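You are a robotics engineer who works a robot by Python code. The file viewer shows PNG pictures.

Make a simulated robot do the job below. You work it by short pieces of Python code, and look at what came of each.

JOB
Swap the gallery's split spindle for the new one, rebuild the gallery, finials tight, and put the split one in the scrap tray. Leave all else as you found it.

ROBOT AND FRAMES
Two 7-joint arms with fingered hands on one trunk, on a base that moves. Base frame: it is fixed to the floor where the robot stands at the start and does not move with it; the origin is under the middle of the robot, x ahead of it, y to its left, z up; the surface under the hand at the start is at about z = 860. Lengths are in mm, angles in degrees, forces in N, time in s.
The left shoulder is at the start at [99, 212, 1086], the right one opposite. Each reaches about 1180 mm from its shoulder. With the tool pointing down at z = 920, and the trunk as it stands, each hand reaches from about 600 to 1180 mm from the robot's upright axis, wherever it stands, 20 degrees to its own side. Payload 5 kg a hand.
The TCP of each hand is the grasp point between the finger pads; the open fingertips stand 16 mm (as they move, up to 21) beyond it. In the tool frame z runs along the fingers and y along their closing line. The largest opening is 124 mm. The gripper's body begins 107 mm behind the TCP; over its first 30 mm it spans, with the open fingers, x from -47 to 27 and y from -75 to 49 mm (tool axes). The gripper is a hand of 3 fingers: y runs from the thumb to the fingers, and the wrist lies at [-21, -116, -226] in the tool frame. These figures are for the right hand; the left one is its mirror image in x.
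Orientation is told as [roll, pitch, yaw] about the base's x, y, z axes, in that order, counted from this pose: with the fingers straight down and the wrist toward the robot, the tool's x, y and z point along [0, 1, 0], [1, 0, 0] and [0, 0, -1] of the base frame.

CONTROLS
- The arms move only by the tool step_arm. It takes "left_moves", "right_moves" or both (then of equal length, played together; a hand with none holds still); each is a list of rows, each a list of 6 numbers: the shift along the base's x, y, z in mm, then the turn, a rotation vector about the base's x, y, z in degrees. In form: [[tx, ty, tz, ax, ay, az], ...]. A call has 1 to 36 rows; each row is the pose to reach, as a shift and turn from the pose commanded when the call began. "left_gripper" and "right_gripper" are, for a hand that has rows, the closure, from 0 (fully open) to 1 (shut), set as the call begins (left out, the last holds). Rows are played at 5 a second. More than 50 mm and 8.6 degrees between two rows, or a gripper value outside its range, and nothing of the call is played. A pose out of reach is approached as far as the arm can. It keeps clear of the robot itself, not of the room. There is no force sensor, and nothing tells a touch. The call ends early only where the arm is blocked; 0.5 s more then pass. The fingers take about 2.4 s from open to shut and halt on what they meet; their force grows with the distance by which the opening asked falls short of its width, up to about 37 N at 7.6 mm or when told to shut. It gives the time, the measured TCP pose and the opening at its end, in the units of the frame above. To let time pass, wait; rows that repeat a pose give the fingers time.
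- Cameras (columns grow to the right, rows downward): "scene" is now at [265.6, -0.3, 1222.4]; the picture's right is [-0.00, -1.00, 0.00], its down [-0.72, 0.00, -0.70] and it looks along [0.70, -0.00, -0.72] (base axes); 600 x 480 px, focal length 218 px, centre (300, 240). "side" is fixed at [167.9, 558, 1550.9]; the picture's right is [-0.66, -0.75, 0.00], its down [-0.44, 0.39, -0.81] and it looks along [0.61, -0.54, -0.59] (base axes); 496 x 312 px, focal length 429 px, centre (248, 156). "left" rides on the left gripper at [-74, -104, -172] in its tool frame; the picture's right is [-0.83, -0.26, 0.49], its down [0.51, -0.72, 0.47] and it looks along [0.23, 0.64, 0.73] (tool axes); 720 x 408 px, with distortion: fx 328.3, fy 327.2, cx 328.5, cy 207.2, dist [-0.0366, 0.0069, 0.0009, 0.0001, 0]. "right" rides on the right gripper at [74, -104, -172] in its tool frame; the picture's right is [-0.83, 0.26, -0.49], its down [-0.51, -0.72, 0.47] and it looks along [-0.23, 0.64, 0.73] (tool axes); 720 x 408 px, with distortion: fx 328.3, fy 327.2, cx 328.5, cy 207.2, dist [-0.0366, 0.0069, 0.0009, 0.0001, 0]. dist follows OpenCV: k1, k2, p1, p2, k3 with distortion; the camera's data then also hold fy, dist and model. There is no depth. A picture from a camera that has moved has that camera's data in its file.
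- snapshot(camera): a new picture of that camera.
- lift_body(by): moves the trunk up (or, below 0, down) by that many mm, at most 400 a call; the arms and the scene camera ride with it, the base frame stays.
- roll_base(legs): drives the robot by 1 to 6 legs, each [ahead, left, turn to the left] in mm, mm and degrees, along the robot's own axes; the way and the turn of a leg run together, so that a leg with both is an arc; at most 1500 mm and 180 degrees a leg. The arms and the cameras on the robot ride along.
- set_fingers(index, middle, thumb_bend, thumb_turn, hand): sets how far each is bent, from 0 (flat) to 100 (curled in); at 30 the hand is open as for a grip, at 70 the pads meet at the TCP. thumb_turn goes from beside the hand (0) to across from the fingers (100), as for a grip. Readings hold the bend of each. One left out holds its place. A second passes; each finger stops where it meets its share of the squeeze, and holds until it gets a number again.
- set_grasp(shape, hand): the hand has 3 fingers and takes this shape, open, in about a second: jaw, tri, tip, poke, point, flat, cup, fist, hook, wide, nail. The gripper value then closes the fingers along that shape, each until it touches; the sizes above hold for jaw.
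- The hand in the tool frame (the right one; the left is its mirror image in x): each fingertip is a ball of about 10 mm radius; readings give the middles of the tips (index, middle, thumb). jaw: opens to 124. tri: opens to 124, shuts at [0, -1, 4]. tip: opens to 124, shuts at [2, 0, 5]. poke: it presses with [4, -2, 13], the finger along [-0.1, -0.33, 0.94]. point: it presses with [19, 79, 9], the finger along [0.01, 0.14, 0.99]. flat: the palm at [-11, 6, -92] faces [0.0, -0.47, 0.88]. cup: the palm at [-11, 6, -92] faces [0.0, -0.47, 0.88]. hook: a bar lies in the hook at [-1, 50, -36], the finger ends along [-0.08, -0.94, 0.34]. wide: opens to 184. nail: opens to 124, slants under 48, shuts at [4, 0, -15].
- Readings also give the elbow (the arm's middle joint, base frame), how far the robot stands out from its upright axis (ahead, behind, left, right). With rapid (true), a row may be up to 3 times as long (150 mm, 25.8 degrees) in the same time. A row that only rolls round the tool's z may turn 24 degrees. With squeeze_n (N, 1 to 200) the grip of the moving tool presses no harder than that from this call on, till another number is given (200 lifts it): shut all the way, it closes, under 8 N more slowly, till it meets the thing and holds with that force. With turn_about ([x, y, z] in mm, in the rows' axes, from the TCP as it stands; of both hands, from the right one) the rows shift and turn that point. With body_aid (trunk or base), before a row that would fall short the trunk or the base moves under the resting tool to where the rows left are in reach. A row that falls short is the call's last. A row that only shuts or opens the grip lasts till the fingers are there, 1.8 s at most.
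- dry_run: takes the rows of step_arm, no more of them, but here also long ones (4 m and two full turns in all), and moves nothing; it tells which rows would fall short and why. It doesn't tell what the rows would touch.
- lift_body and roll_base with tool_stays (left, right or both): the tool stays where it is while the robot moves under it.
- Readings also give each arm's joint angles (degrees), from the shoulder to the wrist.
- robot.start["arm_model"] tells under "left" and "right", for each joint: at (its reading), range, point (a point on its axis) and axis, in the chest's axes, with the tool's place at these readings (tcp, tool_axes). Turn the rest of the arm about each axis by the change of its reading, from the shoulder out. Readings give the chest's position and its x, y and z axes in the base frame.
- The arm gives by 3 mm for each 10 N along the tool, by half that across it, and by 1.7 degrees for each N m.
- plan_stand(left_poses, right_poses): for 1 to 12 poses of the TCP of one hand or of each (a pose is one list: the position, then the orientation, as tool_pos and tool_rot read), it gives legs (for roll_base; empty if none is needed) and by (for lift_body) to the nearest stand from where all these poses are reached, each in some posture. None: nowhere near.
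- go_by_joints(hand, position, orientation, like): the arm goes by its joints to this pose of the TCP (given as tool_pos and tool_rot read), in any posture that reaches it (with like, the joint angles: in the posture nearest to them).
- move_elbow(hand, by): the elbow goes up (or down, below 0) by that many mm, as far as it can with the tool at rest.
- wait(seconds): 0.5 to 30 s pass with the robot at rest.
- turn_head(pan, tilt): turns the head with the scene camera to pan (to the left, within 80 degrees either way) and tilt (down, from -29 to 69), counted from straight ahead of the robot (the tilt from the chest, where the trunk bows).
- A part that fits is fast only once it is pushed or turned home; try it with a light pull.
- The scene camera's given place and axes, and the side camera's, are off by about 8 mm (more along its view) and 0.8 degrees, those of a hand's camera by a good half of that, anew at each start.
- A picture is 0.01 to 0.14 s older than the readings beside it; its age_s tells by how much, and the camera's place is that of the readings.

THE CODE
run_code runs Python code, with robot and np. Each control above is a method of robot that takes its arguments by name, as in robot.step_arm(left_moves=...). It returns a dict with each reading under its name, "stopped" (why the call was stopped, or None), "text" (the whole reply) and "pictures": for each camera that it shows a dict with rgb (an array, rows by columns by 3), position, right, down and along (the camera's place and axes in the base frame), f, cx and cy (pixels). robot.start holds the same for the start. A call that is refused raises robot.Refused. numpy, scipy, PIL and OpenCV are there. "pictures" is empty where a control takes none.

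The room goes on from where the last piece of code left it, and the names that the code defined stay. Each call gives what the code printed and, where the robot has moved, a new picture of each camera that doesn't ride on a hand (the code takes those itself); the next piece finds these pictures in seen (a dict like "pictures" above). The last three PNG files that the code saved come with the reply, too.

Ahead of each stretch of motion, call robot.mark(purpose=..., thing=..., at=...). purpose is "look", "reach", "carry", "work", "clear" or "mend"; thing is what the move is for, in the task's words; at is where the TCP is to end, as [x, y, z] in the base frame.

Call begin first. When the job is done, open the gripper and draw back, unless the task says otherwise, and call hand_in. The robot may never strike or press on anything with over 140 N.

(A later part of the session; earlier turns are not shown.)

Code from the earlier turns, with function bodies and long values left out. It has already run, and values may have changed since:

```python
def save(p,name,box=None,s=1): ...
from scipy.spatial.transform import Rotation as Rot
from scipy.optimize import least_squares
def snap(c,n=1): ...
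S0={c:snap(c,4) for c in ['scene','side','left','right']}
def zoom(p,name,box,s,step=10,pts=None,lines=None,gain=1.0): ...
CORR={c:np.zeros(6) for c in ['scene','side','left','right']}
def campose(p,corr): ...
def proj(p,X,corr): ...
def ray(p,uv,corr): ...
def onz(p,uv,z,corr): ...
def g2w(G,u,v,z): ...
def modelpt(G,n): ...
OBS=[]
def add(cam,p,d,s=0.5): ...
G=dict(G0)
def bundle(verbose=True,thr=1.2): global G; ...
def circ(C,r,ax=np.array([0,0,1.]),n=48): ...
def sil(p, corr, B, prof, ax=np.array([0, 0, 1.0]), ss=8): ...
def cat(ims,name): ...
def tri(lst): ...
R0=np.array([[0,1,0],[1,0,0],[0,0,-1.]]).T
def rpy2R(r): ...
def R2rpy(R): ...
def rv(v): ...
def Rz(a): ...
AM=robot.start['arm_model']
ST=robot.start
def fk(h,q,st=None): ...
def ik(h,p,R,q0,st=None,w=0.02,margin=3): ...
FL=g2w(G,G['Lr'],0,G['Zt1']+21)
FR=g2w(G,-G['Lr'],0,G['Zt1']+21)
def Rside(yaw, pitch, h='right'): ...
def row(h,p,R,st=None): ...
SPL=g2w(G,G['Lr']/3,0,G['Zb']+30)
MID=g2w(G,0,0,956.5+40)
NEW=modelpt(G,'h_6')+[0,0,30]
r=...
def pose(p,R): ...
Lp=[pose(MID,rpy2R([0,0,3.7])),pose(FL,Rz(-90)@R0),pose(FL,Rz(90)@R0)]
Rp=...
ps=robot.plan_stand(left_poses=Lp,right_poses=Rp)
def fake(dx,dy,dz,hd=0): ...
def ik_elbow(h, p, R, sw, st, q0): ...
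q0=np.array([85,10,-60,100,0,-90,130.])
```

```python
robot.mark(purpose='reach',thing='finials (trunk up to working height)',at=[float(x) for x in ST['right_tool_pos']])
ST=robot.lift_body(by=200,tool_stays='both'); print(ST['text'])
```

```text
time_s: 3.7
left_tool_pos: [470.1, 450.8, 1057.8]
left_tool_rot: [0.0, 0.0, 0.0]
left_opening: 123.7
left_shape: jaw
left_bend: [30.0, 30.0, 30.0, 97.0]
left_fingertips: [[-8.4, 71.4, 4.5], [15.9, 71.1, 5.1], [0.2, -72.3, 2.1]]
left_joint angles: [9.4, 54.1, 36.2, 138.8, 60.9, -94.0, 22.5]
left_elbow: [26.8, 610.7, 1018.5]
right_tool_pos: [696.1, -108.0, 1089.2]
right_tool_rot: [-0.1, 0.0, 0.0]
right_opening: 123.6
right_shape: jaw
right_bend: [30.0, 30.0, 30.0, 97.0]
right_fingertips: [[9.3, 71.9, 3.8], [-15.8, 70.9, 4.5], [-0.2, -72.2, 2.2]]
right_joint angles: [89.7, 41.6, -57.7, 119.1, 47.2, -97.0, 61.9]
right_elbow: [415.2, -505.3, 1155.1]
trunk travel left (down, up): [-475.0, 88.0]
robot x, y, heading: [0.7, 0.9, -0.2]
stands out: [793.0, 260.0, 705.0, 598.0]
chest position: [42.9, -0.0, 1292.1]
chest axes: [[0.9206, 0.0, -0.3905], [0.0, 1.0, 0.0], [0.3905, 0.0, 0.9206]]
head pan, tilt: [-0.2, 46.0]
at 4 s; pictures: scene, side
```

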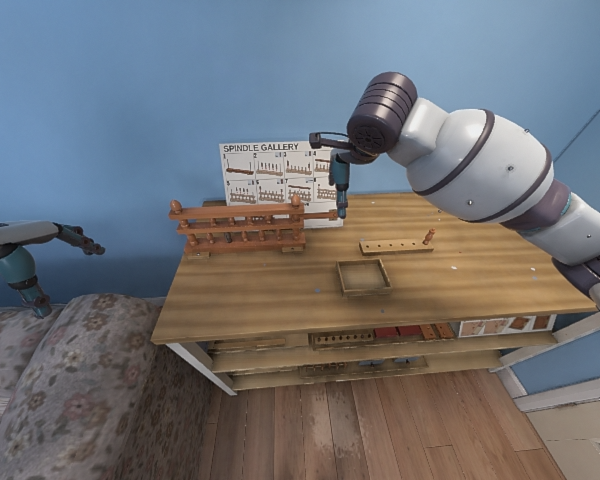

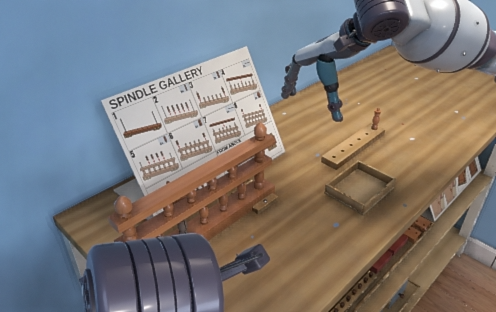

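```python
def rng_test(h,F,y0,y1):
    rows=[row(h,F+[0,0,70],Rz(y0)@R0)]+[row(h,F,Rz(a)@R0) for a in np.arange(y0,y1+1,15)]
    print(h,y0,y1,robot.dry_run(**{h+'_moves':rows})['text'].split('\n')[0])
for h,F in(('left',FL),('right',FR)):
    for y0,y1 in[(-90,90),(-120,120),(-150,150)]: rng_test(h,F,y0,y1)
for yaw in(5,15,25,35):
  for pit in(20,30):
    Rr=Rside(yaw,pit)
    Ld=rpy2R([0,0,3.7])
    L=[row('left',MID+[0,0,100],Ld)]+[row('left',MID,Ld)]*3
    Rw=[row('right',[700,-100,1000],Rz(30)@R0),row('right',[660,50,960],Rside(45,pit)),row('right',SPL-Rr[:,2]*70,Rr),row('right',SPL,Rr)]
    r=robot.dry_run(left_moves=L,right_moves=Rw)
    print(yaw,pit,r['text'].split('\n')[0])
for dx in(0,-100):
    st=fake(dx,0,0); print('stand',dx)
    for nm,p,R in[('spl20',SPL,Rside(20,28)),('tray',np.array([600,-200,930]),Rside(0,40)),('new',NEW,Rside(0,28)),('new20',NEW,Rside(20,28))]:
        for sw in(0,30,60,90):
            o=ik_elbow('right',p,R,sw,st,q0)
            if o: print('  ',nm,sw,o[0].round(),o[1][3].round())
```

```text
left -90 90 every row is in reach
left -120 120 every row is in reach
left -150 150 left hand would fall short: row 22 (row 22: joint 3, 7 at its end (1 is at the shoulder); short by 1.0 mm and 7.0 degrees; another posture of the arm reaches the last pose; with body_aid the robot looks for a place from which the rows are in reach)
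right -90 90 every row is in reach
right -120 120 every row is in reach
right -150 150 right hand would fall short: row 1, 2, 3 (row 1: joint 3, 7 at its end (1 is at the shoulder); short by 13.0 mm and 16.0 degrees; another posture of the arm reaches the last pose; with body_aid the robot looks for a place from which the rows are in reach)
5 20 right hand would fall short: row 3, 4 (row 3: the arm would meet the other arm; short by 44.0 mm and 11.0 degrees; another posture of the arm reaches the last pose; with body_aid the robot looks for a place from which the rows are in reach)
5 30 right hand would fall short: row 3, 4 (row 3: the arm would meet the other arm; short by 74.0 mm and 17.0 degrees; another posture of the arm reaches the last pose; with body_aid the robot looks for a place from which the rows are in reach)
15 20 right hand would fall short: row 3, 4 (row 3: the arm would meet the other arm; short by 19.0 mm and 4.0 degrees; another posture of the arm reaches the last pose; with body_aid the robot looks for a place from which the rows are in reach)
15 30 right hand would fall short: row 3, 4 (row 3: the arm would meet the other arm; short by 51.0 mm and 10.0 degrees; another posture of the arm reaches the last pose; with body_aid the robot looks for a place from which the rows are in reach)
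25 20 every row is in reach
25 30 right hand would fall short: row 3, 4 (row 3: the arm would meet the other arm; short by 30.0 mm and 4.0 degrees; another posture of the arm reaches the last pose; with body_aid the robot looks for a place from which the rows are in reach)
35 20 every row is in reach
35 30 right hand would fall short: row 4 (row 4: the arm would meet the other arm; short by 72.0 mm and 0.0 degrees; another posture of the arm reaches the last pose; with body_aid the robot looks for a place from which the rows are in reach)
stand 0
   spl20 0 [ 39. -17. -46.  90. -61. -81. 132.] [211. -45. 860.]
   spl20 30 [ 56.  -5. -64.  90. -40. -98. 146.] [ 333. -134.  897.]
   spl20 60 [  76.   -0.  -86.   90.  -15. -108.  166.] [ 444. -174.  997.]
   spl20 90 [  96.   -2. -107.   90.   13. -109.  189.] [ 514. -157. 1135.]
   tray 0 [ 20.   1. -20. 133. -51. -92. 107.] [  72. -208.  805.]
   tray 30 [  33.   24.  -37.  133.  -36. -112.  128.] [ 167. -389.  851.]
   tray 60 [  57.   41.  -65.  133.  -12. -124.  157.] [ 290. -502.  978.]
   tray 90 [  93.   44. -104.  133.   17. -123.  191.] [ 406. -517. 1152.]
   new 0 [ 26.   1.  14. 116. -29. -57.  99.] [ 123. -228.  809.]
   new 30 [ 24.  25.  -3. 116. -26. -70. 125.] [ 102. -413.  851.]
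   new 60 [-149.  131.  155.  116.  -18.  -80.  151.] [ 138. -562.  966.]
   new 90 [ 65.  66. -71. 116.  -7. -86. 176.] [ 220. -635. 1123.]
   new20 0 [ 26.   1.  25. 116.   5. -52.  68.] [ 120. -239.  809.]
   new20 30 [ 19.  25.   9. 116.  -2. -51. 101.] [  67. -418.  851.]
   new20 60 [-341.   49.  351.  116.   -8.  -53.  135.] [  75. -570.  966.]
   new20 90 [ 42.  71. -47. 116. -12. -58. 166.] [ 143. -656. 1123.]
stand -100
   spl20 0 [ 48. -21. -37.  77. -59. -73. 134.] [172. -22. 897.]
   spl20 30 [ 61.  -9. -58.  77. -38. -88. 146.] [ 267. -109.  929.]
   spl20 60 [ 78.  -2. -81.  77. -14. -96. 164.] [ 355. -156. 1017.]
   spl20 90 [  96.   -3. -104.   77.   11.  -97.  183.] [ 413. -150. 1136.]
   tray 0 [ 30.  -2. -16. 120. -48. -89. 106.] [  57. -185.  815.]
   tray 30 [  41.   21.  -34.  120.  -32. -106.  127.] [ 130. -361.  861.]
   tray 60 [  62.   38.  -61.  120.   -8. -116.  154.] [ 226. -479.  986.]
   tray 90 [  94.   42.  -99.  120.   18. -114.  184.] [ 319. -506. 1157.]
   new 0 [ 37.   3.  12. 102. -32. -56. 103.] [ 110. -243.  829.]
   new 30 [ 36.  25.  -8. 102. -26. -68. 127.] [  96. -411.  869.]
   new 60 [ 46.  46. -34. 102. -15. -76. 151.] [ 125. -543.  978.]
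   new 90 [ 77.  59. -80. 102.  -2. -80. 175.] [ 191. -602. 1127.]
   new20 0 [ 36.   5.  20. 103.  -0. -49.  72.] [ 101. -263.  828.]
   new20 30 [ 32.  27.   1. 103.  -4. -50. 105.] [  61. -428.  868.]
   new20 60 [ 37.  49. -22. 103.  -6. -52. 136.] [  72. -564.  977.]
   new20 90 [ 66.  65. -67. 103.  -7. -54. 166.] [ 129. -633. 1127.]
at 4 s; pictures: scene, side
```

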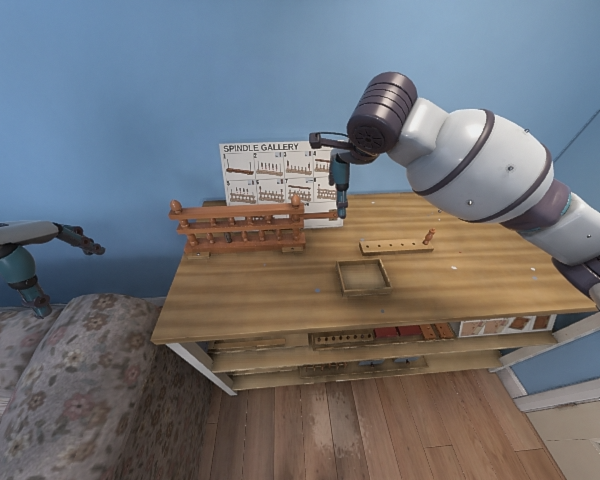

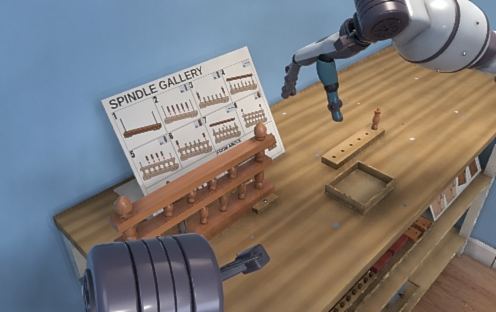

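```python
from scipy.interpolate import PchipInterpolator
CMD={h:(np.array(ST[h+'_tool_pos'],float),rpy2R(ST[h+'_tool_rot'])) for h in('left','right')}
def rvec(R): return np.degrees(Rot.from_matrix(R).as_rotvec())
def dense(h,wps,start=None):
    ps=[start or CMD[h]]+[(np.array(p,float),R) for p,R in wps]
    s=[0]
    for a,b in zip(ps[:-1],ps[1:]): s.append(s[-1]+max(np.linalg.norm(b[0]-a[0])/45,np.linalg.norm(rvec(b[1]@a[1].T))/7.8,1e-3))
    s=np.array(s); fp=PchipInterpolator(s,np.array([p for p,_ in ps]))
    def at(t):
        i=min(np.searchsorted(s,t,side='right')-1,len(s)-2); u=(t-s[i])/(s[i+1]-s[i])
        return fp(t),rv(rvec(ps[i+1][1]@ps[i][1].T)*u)@ps[i][1]
    return at,s[-1]
def ease(n,k=2):
    w=np.array([min(1,(i+1)/(k+1),(n-i)/(k+1)) for i in range(n)]); return np.cumsum(w)/w.sum()
def okrows(h,seq,dmax,amax):
    pr=CMD[h]
    for q in seq:
        if np.linalg.norm(q[0]-pr[0])>dmax or np.linalg.norm(rvec(q[1]@pr[1].T))>amax: return False
        pr=q
    return True
def plan(dmax=48,amax=8.4,n=None,k=2,**wps):
    D={h:dense(h,w) for h,w in wps.items()}
    m=n or 1
    while True:
        out={h:[at(u*L) for u in ease(m,k)] for h,(at,L) in D.items()}
        if all(okrows(h,out[h],dmax,amax) for h in out): return out
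        m+=1
def torows(h,seq):
    p0,R_=CMD[h]; return [[float(x) for x in np.r_[p-p0,rvec(R@R_.T)]] for p,R in seq]
def dry(pl):
    n=len(next(iter(pl.values()))); idx=np.unique(np.linspace(0,n-1,min(n,36)).round().astype(int))
    r=robot.dry_run(**{h+'_moves':torows(h,[s[i] for i in idx]) for h,s in pl.items()}); return [l for l in r['text'].split('\n') if 'fingertips' not in l]
def brief(st,hs=('left','right')):
    for h in hs:
        p=np.array(st[h+'_tool_pos']); R=rpy2R(st[h+'_tool_rot'])
        print(h,'t',st['time_s'],'pos',p,'rot',st[h+'_tool_rot'],'err',(p-CMD[h][0]).round(1),rvec(R@CMD[h][1].T).round(2),'open',st[h+'_opening'],'elbow',st[h+'_elbow'],'q',np.round(st[h+'_joint angles']).astype(int).tolist(),'tips',st[h+'_fingertips'])
    if st['stopped']: print('STOPPED',st['stopped'])
LOG=[]
def go(pl,grip=None,quiet=False,**kw):
    global ST
    n=len(next(iter(pl.values())))
    for i in range(0,n,36):
        a={h+'_moves':torows(h,s[i:i+36]) for h,s in pl.items()}
        for h,g in (grip or {}).items(): a[h+'_gripper']=g
        ST=robot.step_arm(**a,**kw); LOG.append({k:v for k,v in ST.items() if k!='pictures'})
        if ST['stopped']:
            print(ST['text'])
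            for h in pl: CMD[h]=(np.array(ST[h+'_tool_pos'],float),rpy2R(ST[h+'_tool_rot']))
            return False
        for h,s in pl.items(): CMD[h]=s[i:i+36][-1]
    if not quiet: brief(ST,list(pl))
    return True
def Dn(yaw): return Rz(yaw)@R0
def mark(purpose,thing,at): robot.mark(purpose=purpose,thing=thing,at=[round(float(x),1) for x in at])
hL=np.r_[FL[:2],1110]; hR=np.r_[FR[:2],1110]
for y0,y1 in[(-120,120),(-105,105),(-90,90)]:
    pl=plan(left=[([600,400,1115],Dn(y0/2)),(hL,Dn(y0)),(FL+[0,0,8],Dn(y0))]+[(FL+[0,0,8],Dn(a)) for a in np.linspace(y0,y1,5)[1:]],
            right=[([720,-55,1115],Dn(y0/2)),(hR,Dn(y0)),(FR+[0,0,8],Dn(y0))]+[(FR+[0,0,8],Dn(a)) for a in np.linspace(y0,y1,5)[1:]])
    print(y0,y1,len(pl['left']),dry(pl))
```

```text
-120 120 47 ['every row is in reach']
-105 105 41 ['every row is in reach']
-90 90 37 ['every row is in reach']
at 4 s; pictures: scene, side
```

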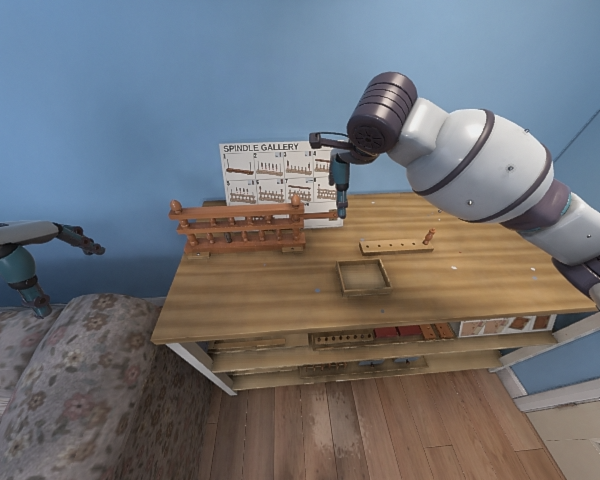

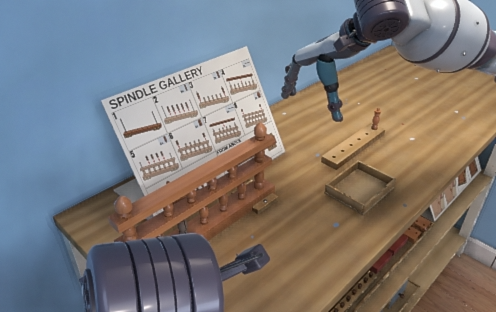

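```python
S1={c:snap(c,3) for c in ['scene']}
mark('reach','finials',hL)
pl=plan(left=[([560,410,1105],Dn(-20)),([655,370,1120],Dn(-45))],right=[([725,-35,1120],Dn(-45))])
print(len(pl['left']),dry(pl))
go(pl,grip=dict(left=0.52,right=0.52))
S2={c:snap(c,3) for c in ['scene','side','left','right']}; S2['st']=ST
save(S2['left'],'a.png',None,2); save(S2['right'],'b.png',None,2)
```

```text
8 ['every row is in reach']
left t 5.9 pos [ 655.2  369.9 1122.5] rot [-0.1, -0.1, -45.1] err [ 0.2 -0.1  2.5] [-0.14  0.   -0.1 ] open 58.5 elbow [245.8, 619.9, 1116.6] q [62, 60, -14, 110, 84, -88, -13] tips [[-8.2, 38.8, 4.9], [16.2, 39.5, 4.3], [0.5, -39.8, 4.4]]
right t 5.9 pos [ 725.2  -36.2 1121.4] rot [-0.2, 0.0, -45.0] err [ 0.2 -1.2  1.4] [-0.14  0.14  0.  ] open 58.7 elbow [506.9, -391.7, 1293.0] q [113, 26, -83, 104, 58, -115, 113] tips [[8.4, 38.8, 4.8], [-15.9, 39.2, 4.0], [-0.2, -39.8, 3.0]]
at 6 s; pictures: scene, side, a.png, b.png
```

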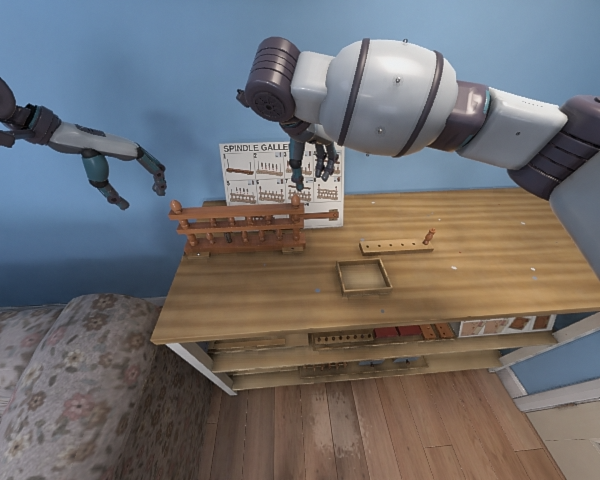

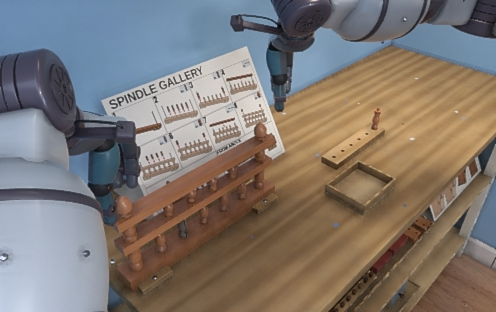

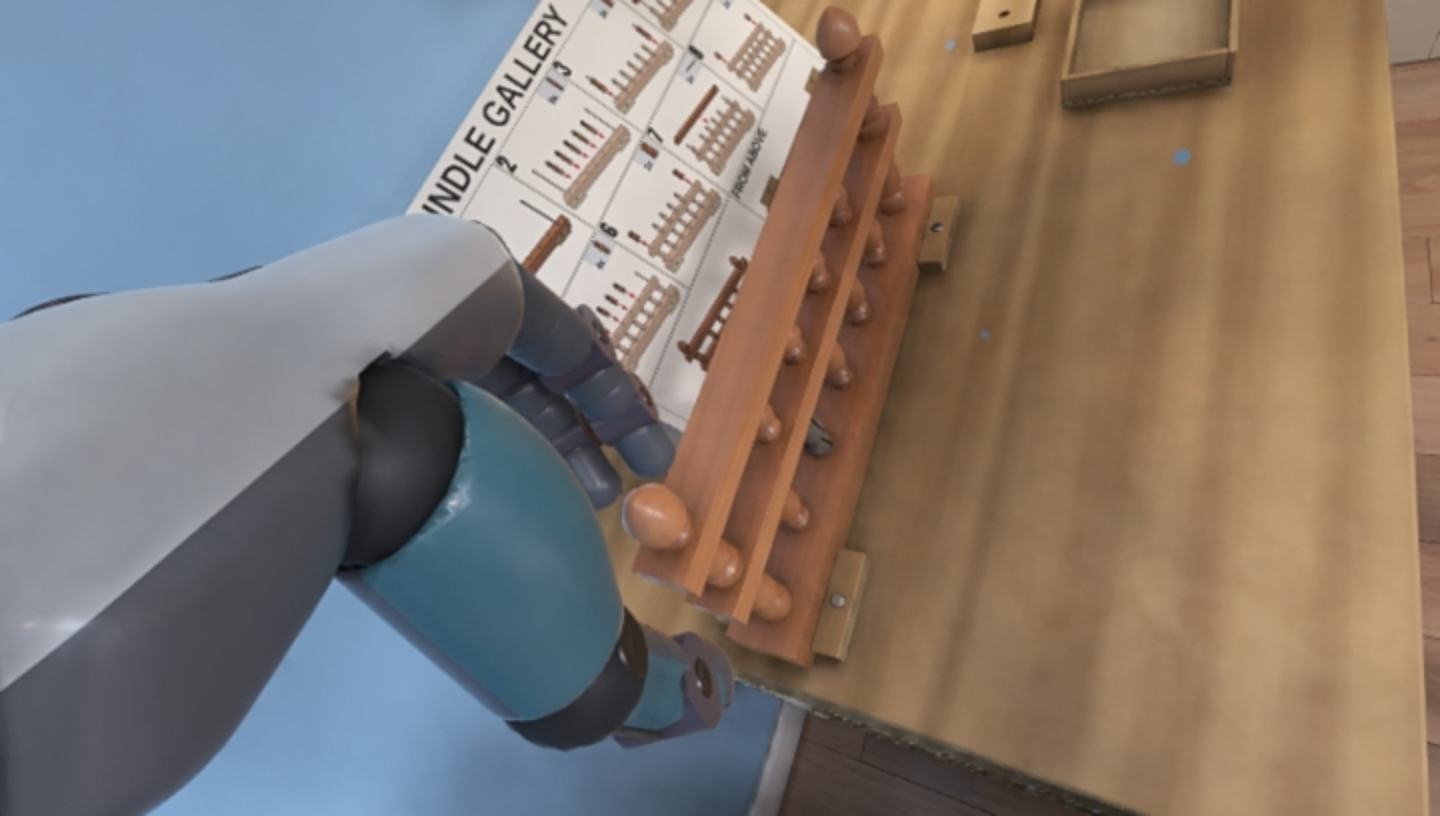

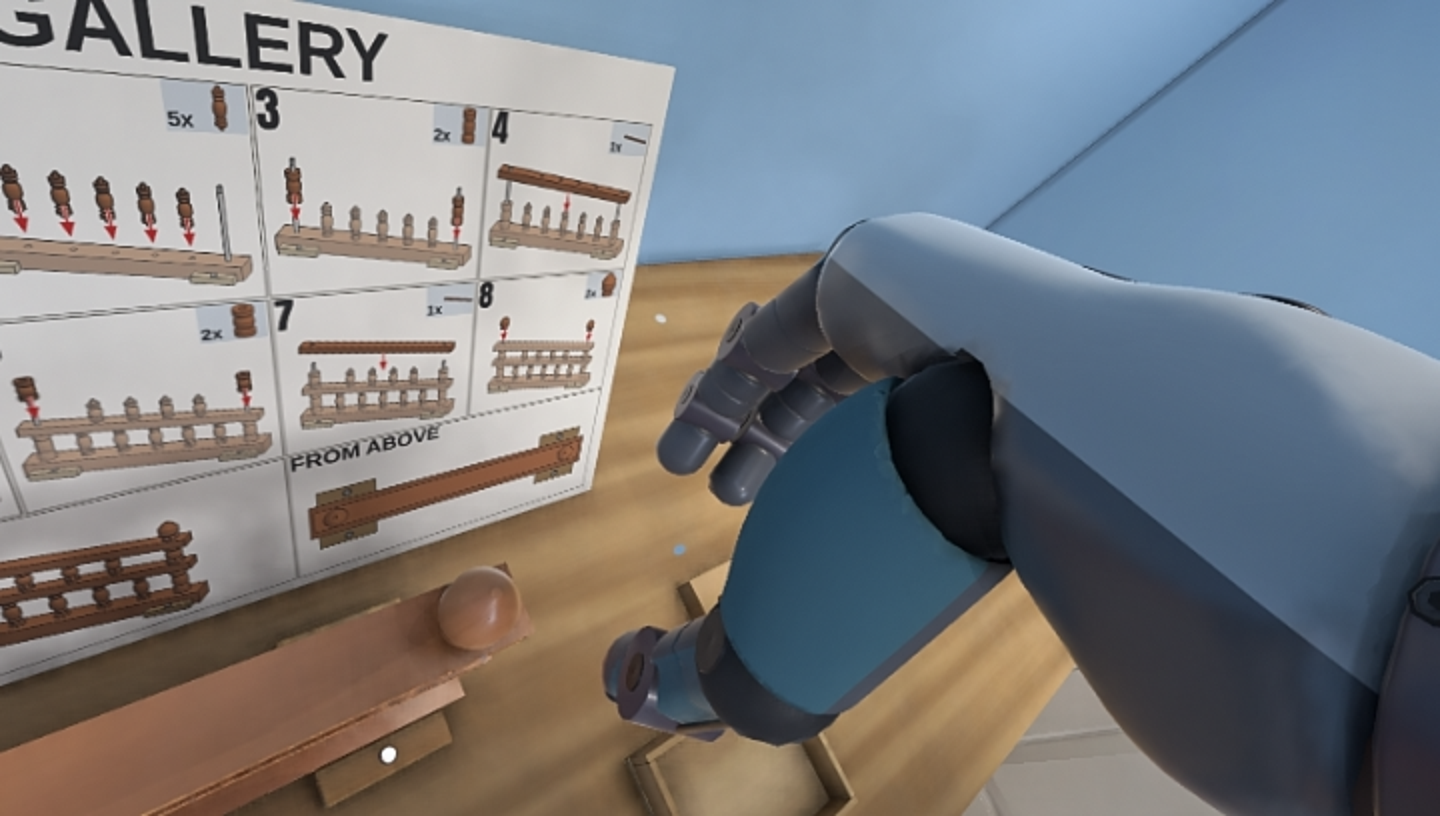

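```python
def boxlines(G,part,dz=0):
    L,W,za,zb={'top':('Lt','Wt','Zt0','Zt1'),'mid':('Lm','Wm','Zm0','Zm1'),'base':('Lb','Wb','z0','Zb')}[part]
    out=[]
    cs=[(G[L],-G[W]),(-G[L],-G[W]),(-G[L],G[W]),(G[L],G[W])]
    for z in(G[za]+dz,G[zb]+dz):
        for a,b in zip(cs,cs[1:]+cs[:1]): out.append(np.linspace(g2w(G,*a,z),g2w(G,*b,z),12))
    for a in cs: out.append(np.linspace(g2w(G,*a,G[za]+dz),g2w(G,*a,G[zb]+dz),2))
    return out
def allpts(cam,p):
    names=[f'{a}_{b}{c}{d}' for a in('top','mid','base') for b in'FB' for c in'LR' for d in'tb']+['fin_L','fin_R','screw_L','screw_R']+[f'cleat_{a}_{b}{c}' for a in'LR' for b in'FB' for c in'LR']+[f'h_{i}' for i in range(1,7)]+[k[:-1] for k in G if k.startswith(('sp_','f_')) and k.endswith('x')]
    X=np.array([modelpt(G,n) for n in names]); C,R=campose(p,CORR[cam]); uv=proj(p,X,CORR[cam])
    Y=(X-C)@R
    return {n:u for n,u,y in zip(names,uv,Y) if y[2]>30 and abs(y[0]/y[2])<1.6 and abs(y[1]/y[2])<1.3}
def view(cam,p,name,box,s,show=True,lines=None,gain=1.0):
    A={n:u for n,u in allpts(cam,p).items() if box[0]<u[0]<box[2] and box[1]<u[1]<box[3]}
    if show: print(name,cam,{n:tuple(float(x) for x in u.round(1)) for n,u in A.items()})
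    return zoom(p,name,box,s,pts=list(A.values()),lines=lines,gain=gain)
view('left',S2['left'],'a.png',(300,230,450,345),9)
view('left',S2['left'],'b.png',(395,0,625,180),6)
view('right',S2['right'],'c.png',(130,235,360,408),6)
```

```text
a.png left {'top_FLt': (341.7, 293.4), 'top_FLb': (349.4, 298.1), 'top_BLt': (315.4, 285.5), 'top_BLb': (323.6, 290.2), 'mid_FLt': (366.3, 308.5), 'mid_FLb': (372.3, 312.0), 'mid_BLt': (343.3, 301.2), 'mid_BLb': (349.7, 304.8), 'base_FLt': (397.8, 330.0), 'base_FLb': (405.5, 334.4), 'base_BLt': (363.0, 318.2), 'base_BLb': (371.9, 323.0), 'fin_L': (315.5, 249.6), 'screw_L': (418.4, 300.4), 'cleat_L_FL': (418.3, 329.4), 'cleat_L_FR': (432.1, 277.4), 'cleat_L_BL': (404.9, 325.1), 'cleat_L_BR': (419.0, 274.5)}
b.png left {'top_FRt': (438.3, 17.6), 'top_FRb': (441.3, 27.8), 'top_BRt': (415.9, 23.2), 'top_BRb': (419.3, 32.8), 'mid_FRt': (447.8, 52.6), 'mid_FRb': (450.3, 61.2), 'mid_BRt': (428.2, 56.2), 'mid_BRb': (431.0, 64.4), 'base_FRt': (465.6, 87.5), 'base_FRb': (468.9, 100.1), 'base_BRt': (435.7, 90.9), 'base_BRb': (440.0, 102.8), 'fin_R': (412.9, 5.3), 'screw_R': (467.9, 114.2), 'cleat_R_FL': (469.5, 132.0), 'cleat_R_FR': (477.8, 98.8), 'cleat_R_BL': (457.8, 132.4), 'cleat_R_BR': (466.5, 99.9), 'h_1': (501.7, 7.2), 'sp_blue': (590.5, 78.7), 'sp_A': (491.7, 167.5), 'f_pBR': (432.6, 47.7)}
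c.png right {'top_FRt': (262.4, 312.1), 'top_FRb': (255.9, 316.4), 'top_BRt': (247.5, 277.0), 'top_BRb': (241.8, 282.6), 'mid_FRt': (240.8, 325.2), 'mid_FRb': (236.0, 328.5), 'mid_BRt': (229.2, 296.4), 'mid_BRb': (224.9, 300.6), 'base_FRt': (227.9, 345.2), 'base_FRb': (221.3, 349.0), 'base_BRt': (212.1, 304.6), 'base_BRb': (206.6, 310.4), 'fin_R': (242.4, 291.5), 'screw_R': (189.3, 374.3), 'cleat_R_FL': (158.2, 399.6), 'cleat_R_FR': (221.4, 366.5), 'cleat_R_BL': (152.6, 382.4), 'cleat_R_BR': (215.7, 351.5), 'h_1': (358.1, 298.2), 'f_pBR': (291.3, 241.5)}
at 6 s; pictures: a.png, b.png, c.png
```

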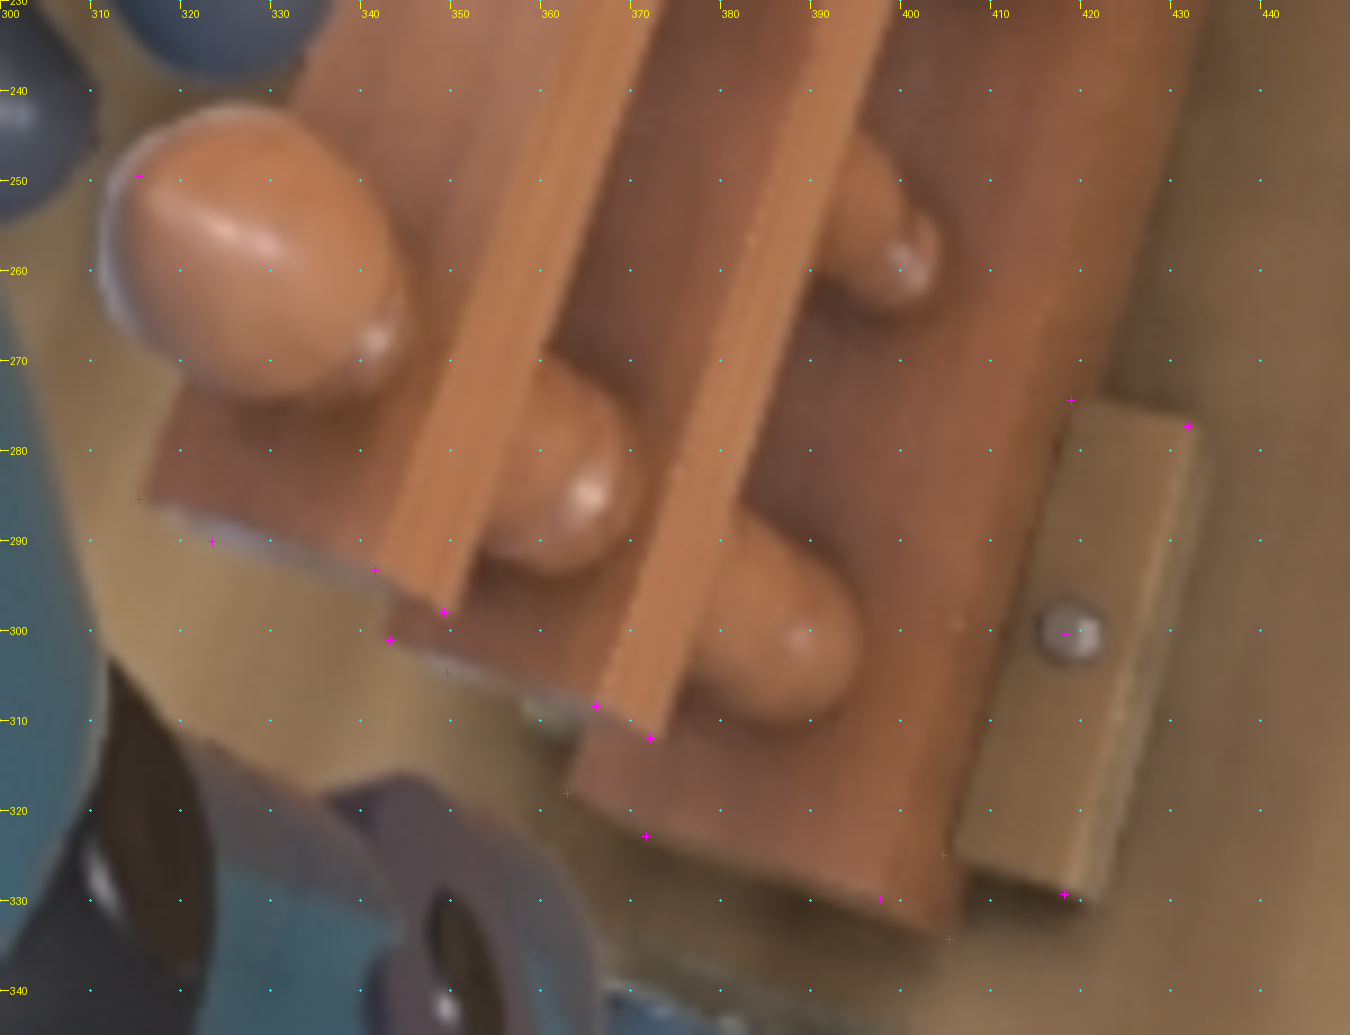

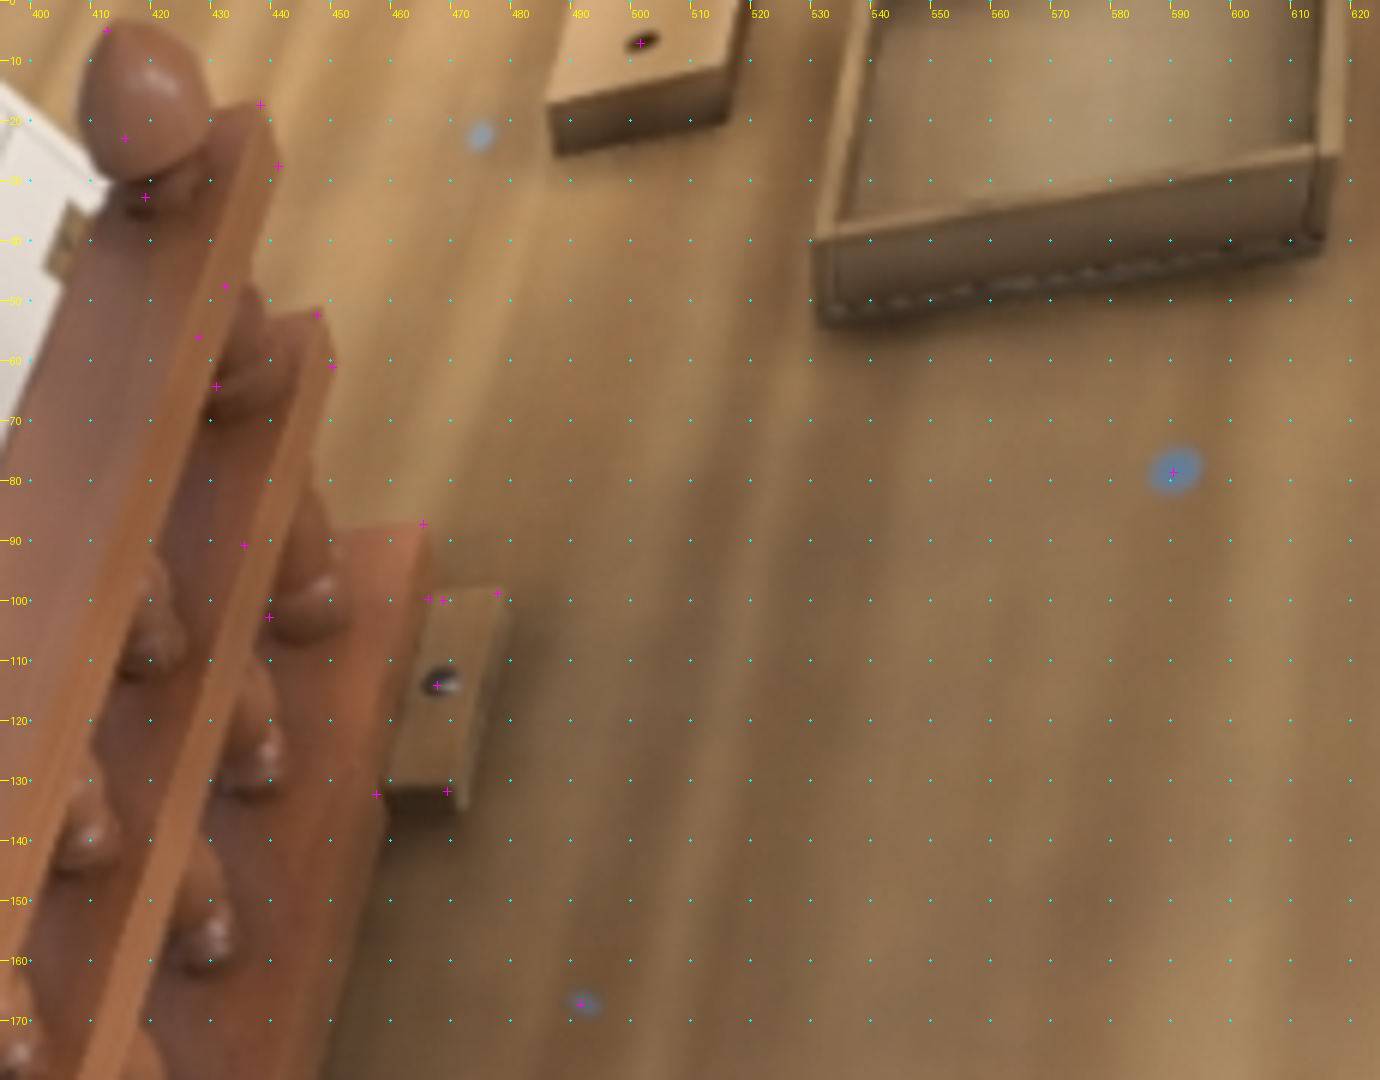

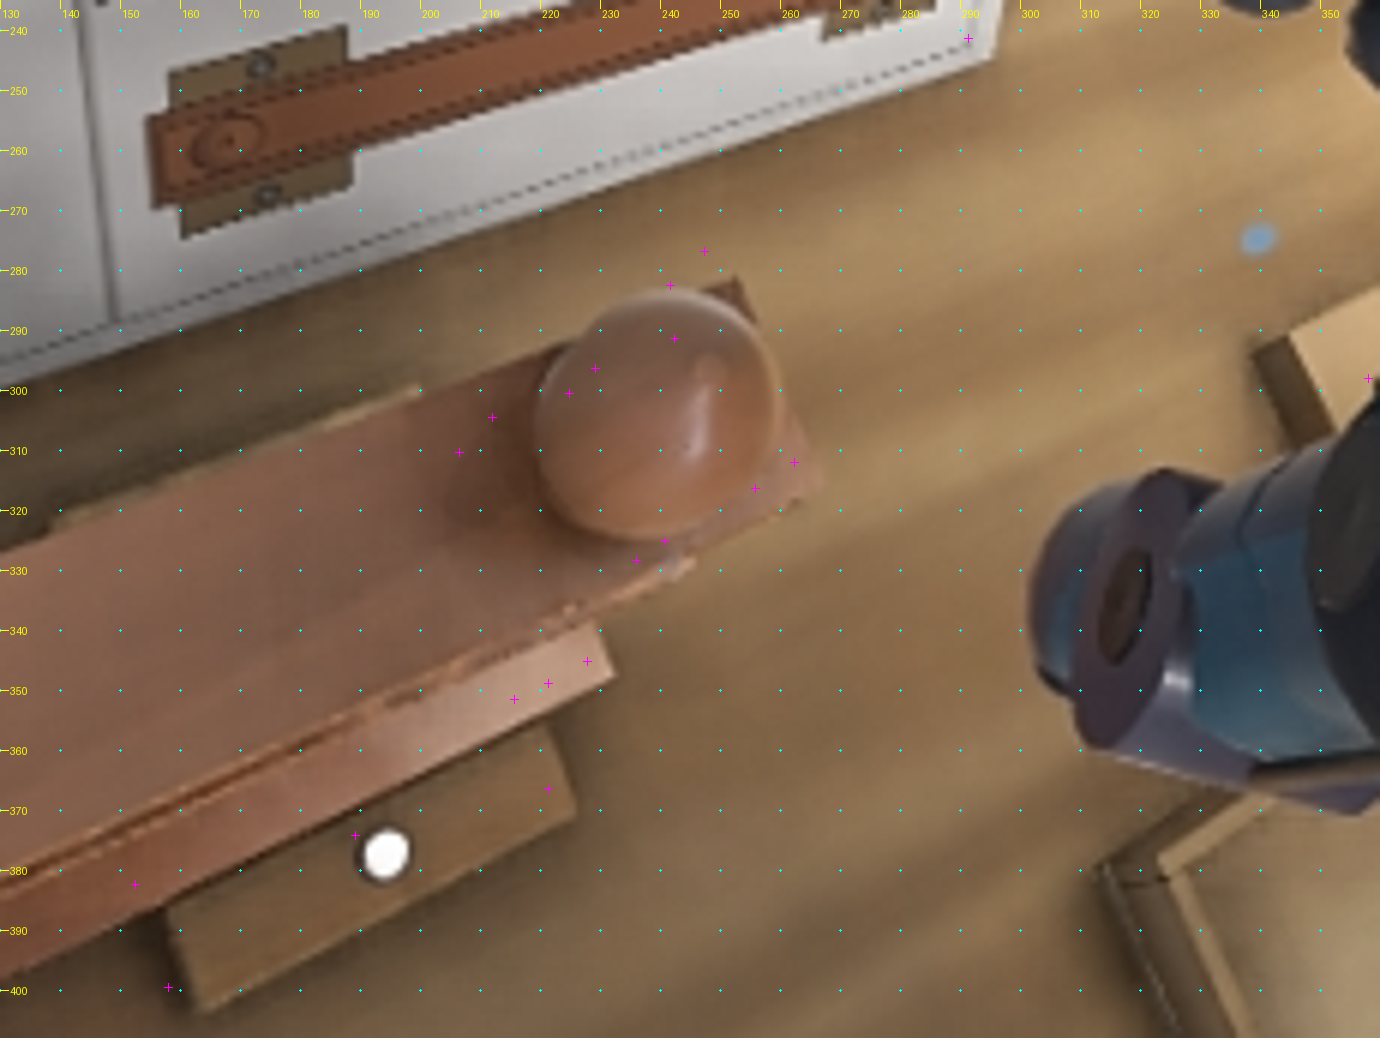

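```python
add('left',S2['left'],dict(top_FLt=(341.5,293),top_FLb=(349.8,298),top_BLt=(315.7,285.5),mid_FLt=(366.3,308.5),mid_FLb=(373,312),mid_BLt=(342.3,300.7),base_BLt=(362.7,318.2),base_FLb=(405.7,334.5),screw_L=(419,300),cleat_L_FL=(419,329),cleat_L_FR=(432.8,276.7),cleat_L_BL=(405.8,325),
  top_FRt=(438.3,16.4),top_FRb=(442.3,27.3),mid_FRt=(448.6,51.3),mid_FRb=(451.3,60.3),base_FRt=(466,86.8),screw_R=(468.3,113.7),cleat_R_FL=(470.7,131),cleat_R_FR=(478.8,97.7),h_1=(502.1,6.9),sp_blue=(591,78.4),sp_A=(492.5,167.3),sp_lb=(475.2,22.6)),0.6)
add('right',S2['right'],dict(top_BRt=(252.8,280.7),top_FRt=(267.5,315.7),base_FRt=(232.7,347.7),screw_R=(194,377.5),cleat_R_FL=(163.3,403.5),cleat_R_FR=(226,370.3),f_pBR=(295.8,244.8),sp_lb=(339.7,274.8),sp_white=(330.2,159.3),f_pTR=(337.5,33.6)),0.6)
add('right',S0['right'],dict(f_pTR=(453,82.5)),0.7)
add('side',S0['side'],dict(sp_lb=(317.5,155),f_pTR=(246.7,46.2)),0.5)
G.update(f_pTRx=979,f_pTRy=-167,f_pTRz=1124)
PN={}
def pc(cam,p): return CORR[cam]+PN.get(id(p),0)
TIPOBS=[]
def camtool(h):
    s=1 if h=='right' else -1
    return None
def bundle(verbose=True,thr=1.2,sp=0.5,sr=0.07):
    global G
    for cam,p,n,uv,s in OBS:
        if n.startswith(('sp_','f_')) and n+'x' not in G:
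            X=onz(p,uv,G['z0'] if n[0]=='s' else 900,CORR[cam]); G[n+'x']=X[0];G[n+'y']=X[1]
            if n[0]=='f': G[n+'z']=900
    keys=list(G); cams=list(CORR); groups={}
    for o in OBS: groups.setdefault(id(o[1]),[]).append(o)
    ids=[i for i in groups if groups[i][0][0]!='side']; nk=len(keys)
    x0=np.r_[[G[k] for k in keys],np.concatenate([CORR[c] for c in cams]),np.concatenate([PN.get(i,np.zeros(6)) for i in ids])]
    def un(x): return dict(zip(keys,x[:nk])),{c:x[nk+6*i:nk+6*i+6] for i,c in enumerate(cams)},{c:x[nk+24+6*i:nk+24+6*i+6] for i,c in enumerate(ids)}
    names=sorted({o[2] for o in OBS})
    def res(x):
        g,co,pn=un(x); r=[]; M={n:modelpt(g,n) for n in names}
        for i,os_ in groups.items():
            X=np.array([M[o[2]] for o in os_]); r.append(((proj(os_[0][1],X,co[os_[0][0]]+pn.get(i,0))-np.array([o[3] for o in os_]))/np.array([o[4] for o in os_])[:,None]).ravel())
        for cam,p,X,uv,s in TIPOBS: r.append((proj(p,X,co[cam])[0]-uv)/s)
        for c in cams:
            k=1 if c in('scene','side') else 0.55
            r.append(co[c]/(np.array([5,5,9,.5,.5,.5])*k))
        for i in ids: r.append(pn[i]/np.array([sp]*3+[sr]*3))
        r.append((x[:nk]-x0[:nk])*1e-3)
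        return np.concatenate(r)
    s=least_squares(res,x0,loss='soft_l1',f_scale=2,x_scale='jac',max_nfev=30)
    G,co,pn=un(s.x); CORR.update(co); PN.update(pn)
    sd=np.sqrt(np.diag(np.linalg.inv(s.jac.T@s.jac)))
    if verbose:
        print(' '.join(f'{k}={G[k]:.1f}({sd[i]:.1f})' for i,k in enumerate(keys) if not k.startswith('sp_')))
        for i,c in enumerate(cams): print(c,CORR[c].round(2),sd[nk+6*i:nk+6*i+6].round(2))
        for i in ids: print('  pn',groups[i][0][0],PN[i].round(2))
        for cam,p,n,uv,s_ in OBS:
            e=proj(p,modelpt(G,n),pc(cam,p))[0]-uv
            if np.hypot(*e)>thr: print(cam,n,e.round(1))
        for cam,p,X,uv,s_ in TIPOBS: print('tip',cam,(proj(p,X,CORR[cam])[0]-uv).round(1))
bundle()
def tipsW(h,st): return np.array(st[h+'_tool_pos'])+np.array(st[h+'_fingertips'])@rpy2R(st[h+'_tool_rot']).T
def ballines(cam,p,Xs,r=10):
    C,_=campose(p,CORR[cam]); return [proj(p,circ(X,r,(X-C)/np.linalg.norm(X-C)),CORR[cam]) for X in Xs]
cat([zoom(S2['left'],None,(275,190,385,385),6,lines=ballines('left',S2['left'],tipsW('left',S2['st'])),gain=1.5),zoom(S2['right'],None,(285,190,395,385),6,lines=ballines('right',S2['right'],tipsW('right',S2['st'])),gain=1.5)],'a.png')
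```

```text
gx=726.7(1.1) gy=172.8(1.1) th=3.6(0.2) z0=863.1(2.8) Lb=199.0(0.8) Wb=25.2(0.3) Zb=892.3(2.8) Lm=194.2(0.8) Wm=15.5(0.3) Zm0=953.2(2.7) Zm1=969.4(2.6) Lt=194.2(0.7) Wt=16.0(0.2) Zt0=1011.2(2.6) Zt1=1027.6(2.6) Lr=169.0(0.7) Zf=1068.5(2.5) cu=154.5(0.6) cl=34.4(0.2) cv=43.5(0.4) cz=874.5(2.8) sv=34.6(0.4) sz=877.1(2.8) rx=704.1(1.4) ry=-235.9(1.7) rth=3.6(0.4) rp=40.1(0.3) rz=882.5(2.9) f_pBRx=821.7(1.7) f_pBRy=-173.7(1.6) f_pBRz=866.7(3.2) f_tipx=715.0(3.6) f_tipy=-432.5(4.4) f_tipz=953.0(3.6) f_pTRx=969.7(2.5) f_pTRy=-162.5(2.1) f_pTRz=1128.2(2.9)
scene [ 1.2  -0.35 14.26 -0.11  0.48  0.33] [1.65 2.3  2.35 0.19 0.15 0.13]
side [ 6.53  2.04  8.73  0.41  0.2  -0.19] [2.76 2.56 3.76 0.12 0.16 0.14]
left [-3.91 -1.31 -1.26  0.33 -0.07  0.16] [1.78 1.81 2.24 0.15 0.12 0.13]
right [-2.55  1.14 -3.98  0.14 -0.12 -0.16] [1.49 1.44 2.31 0.15 0.12 0.13]
  pn scene [ 0.01 -0.    0.03 -0.    0.01  0.01]
  pn left [-0.43 -0.11 -0.33  0.05 -0.01  0.01]
  pn right [ 0.15  0.07 -0.08 -0.01  0.05 -0.02]
  pn left [ 0.3   0.07  0.31 -0.03  0.01 -0.  ]
  pn right [-0.23 -0.03  0.04  0.02 -0.06  0.01]
left base_BLt [-1.  -0.9]
left cleat_R_FL [1.5 0.7]
right top_FRt [ 1.5 -0.5]
right mid_FRt [ 0.7 -1.1]
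right mid_FRb [-1.2  0.7]
at 6 s; pictures: a.png
```

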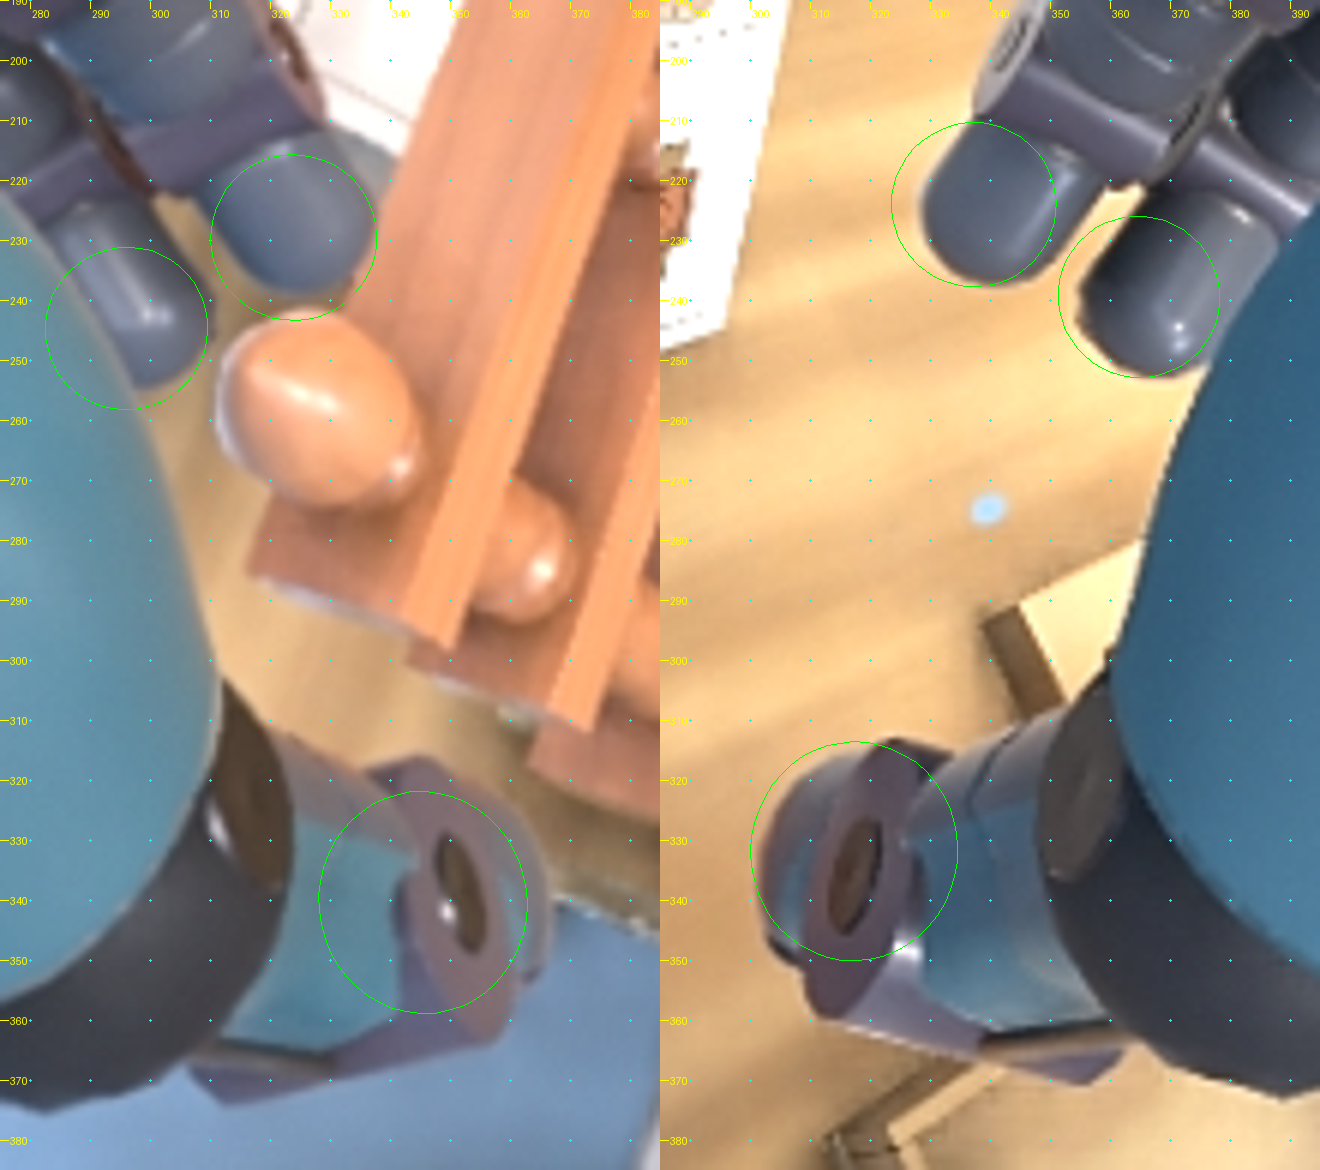

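```python
for h,uvs in(('left',[(324.5,225.5),(297.7,241.7)]),('right',[(341.3,224.8),(367.7,239.7)])):
    for X,uv in zip(tipsW(h,S2['st']),uvs): TIPOBS.append((h,S2[h],X,np.array(uv),1.0))
bundle()
def sync(h,w=1.0):
    p=np.array(ST[h+'_tool_pos']); R=rpy2R(ST[h+'_tool_rot'])
    CMD[h]=(CMD[h][0]+w*(p-CMD[h][0]),rv(w*rvec(R@CMD[h][1].T))@CMD[h][1])
sync('left',0.9); sync('right',0.8)
def finpos(side,h=21): return g2w(G,G['Lr']*(1 if side=='left' else -1),0,G['Zt1']+h)
XOFF={'right':-3.0,'left':3.0}
def tcp_for(h,C,R,zt=4.5): return np.array(C)-R@np.array([XOFF[h],-0.3,zt])
Y0=-115
W={h:[(tcp_for(h,finpos(h,70),Dn(Y0)),Dn(Y0))] for h in('left','right')}
print(W['left'][0][0],W['right'][0][0])
pl=plan(**W); print(len(pl['left']),dry(pl))
```

```text
gx=727.4(0.9) gy=174.5(0.6) th=3.6(0.1) z0=860.5(1.7) Lb=199.6(0.6) Wb=25.3(0.3) Zb=889.7(1.6) Lm=194.7(0.5) Wm=15.5(0.3) Zm0=950.8(1.5) Zm1=967.1(1.4) Lt=194.8(0.5) Wt=16.0(0.2) Zt0=1009.0(1.4) Zt1=1025.5(1.3) Lr=169.4(0.5) Zf=1066.5(1.3) cu=155.0(0.4) cl=34.4(0.2) cv=43.7(0.4) cz=871.9(1.6) sv=34.7(0.4) sz=874.5(1.6) rx=705.0(1.2) ry=-235.4(1.5) rth=3.7(0.4) rp=40.2(0.3) rz=879.9(1.8) f_pBRx=822.7(1.6) f_pBRy=-172.9(1.5) f_pBRz=864.0(2.2) f_tipx=716.1(3.5) f_tipy=-432.5(4.3) f_tipz=950.7(2.9) f_pTRx=970.7(2.4) f_pTRy=-161.3(1.9) f_pTRz=1126.2(1.7)
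scene [ 0.41  0.69 14.95 -0.16  0.45  0.3 ] [1.53 1.77 1.44 0.19 0.14 0.12]
side [ 5.16  3.45  7.43  0.37  0.19 -0.24] [2.54 2.09 2.5  0.12 0.15 0.13]
left [-4.43  0.97 -0.85  0.28 -0.11  0.13] [0.75 0.81 1.45 0.14 0.12 0.11]
right [-4.52  0.88 -2.86  0.11 -0.16 -0.2 ] [0.71 0.71 1.51 0.14 0.12 0.12]
  pn scene [ 0.    0.01  0.04 -0.    0.01  0.01]
  pn left [-0.5  -0.2  -0.17  0.05 -0.04  0.01]
  pn right [ 0.48 -0.01  0.1  -0.    0.08 -0.02]
  pn left [ 0.5   0.12  0.19 -0.02  0.04 -0.  ]
  pn right [-0.27  0.17 -0.14 -0.   -0.06  0.01]
left base_BLt [-1. -1.]
left cleat_R_FL [1.5 0.7]
right top_FRt [ 1.7 -0.6]
right mid_FRt [ 0.8 -1.1]
right mid_FRb [-1.2  0.7]
tip left [0.4 0.7]
tip left [-0.7 -0.3]
tip right [-1.1 -0.4]
tip right [0.1 0.1]
[ 713.8379583   344.55711862 1099.97558484] [ 740.63864454    3.81991763 1099.97558484]
11 ['every row is in reach']
at 6 s; pictures: scene, side
```

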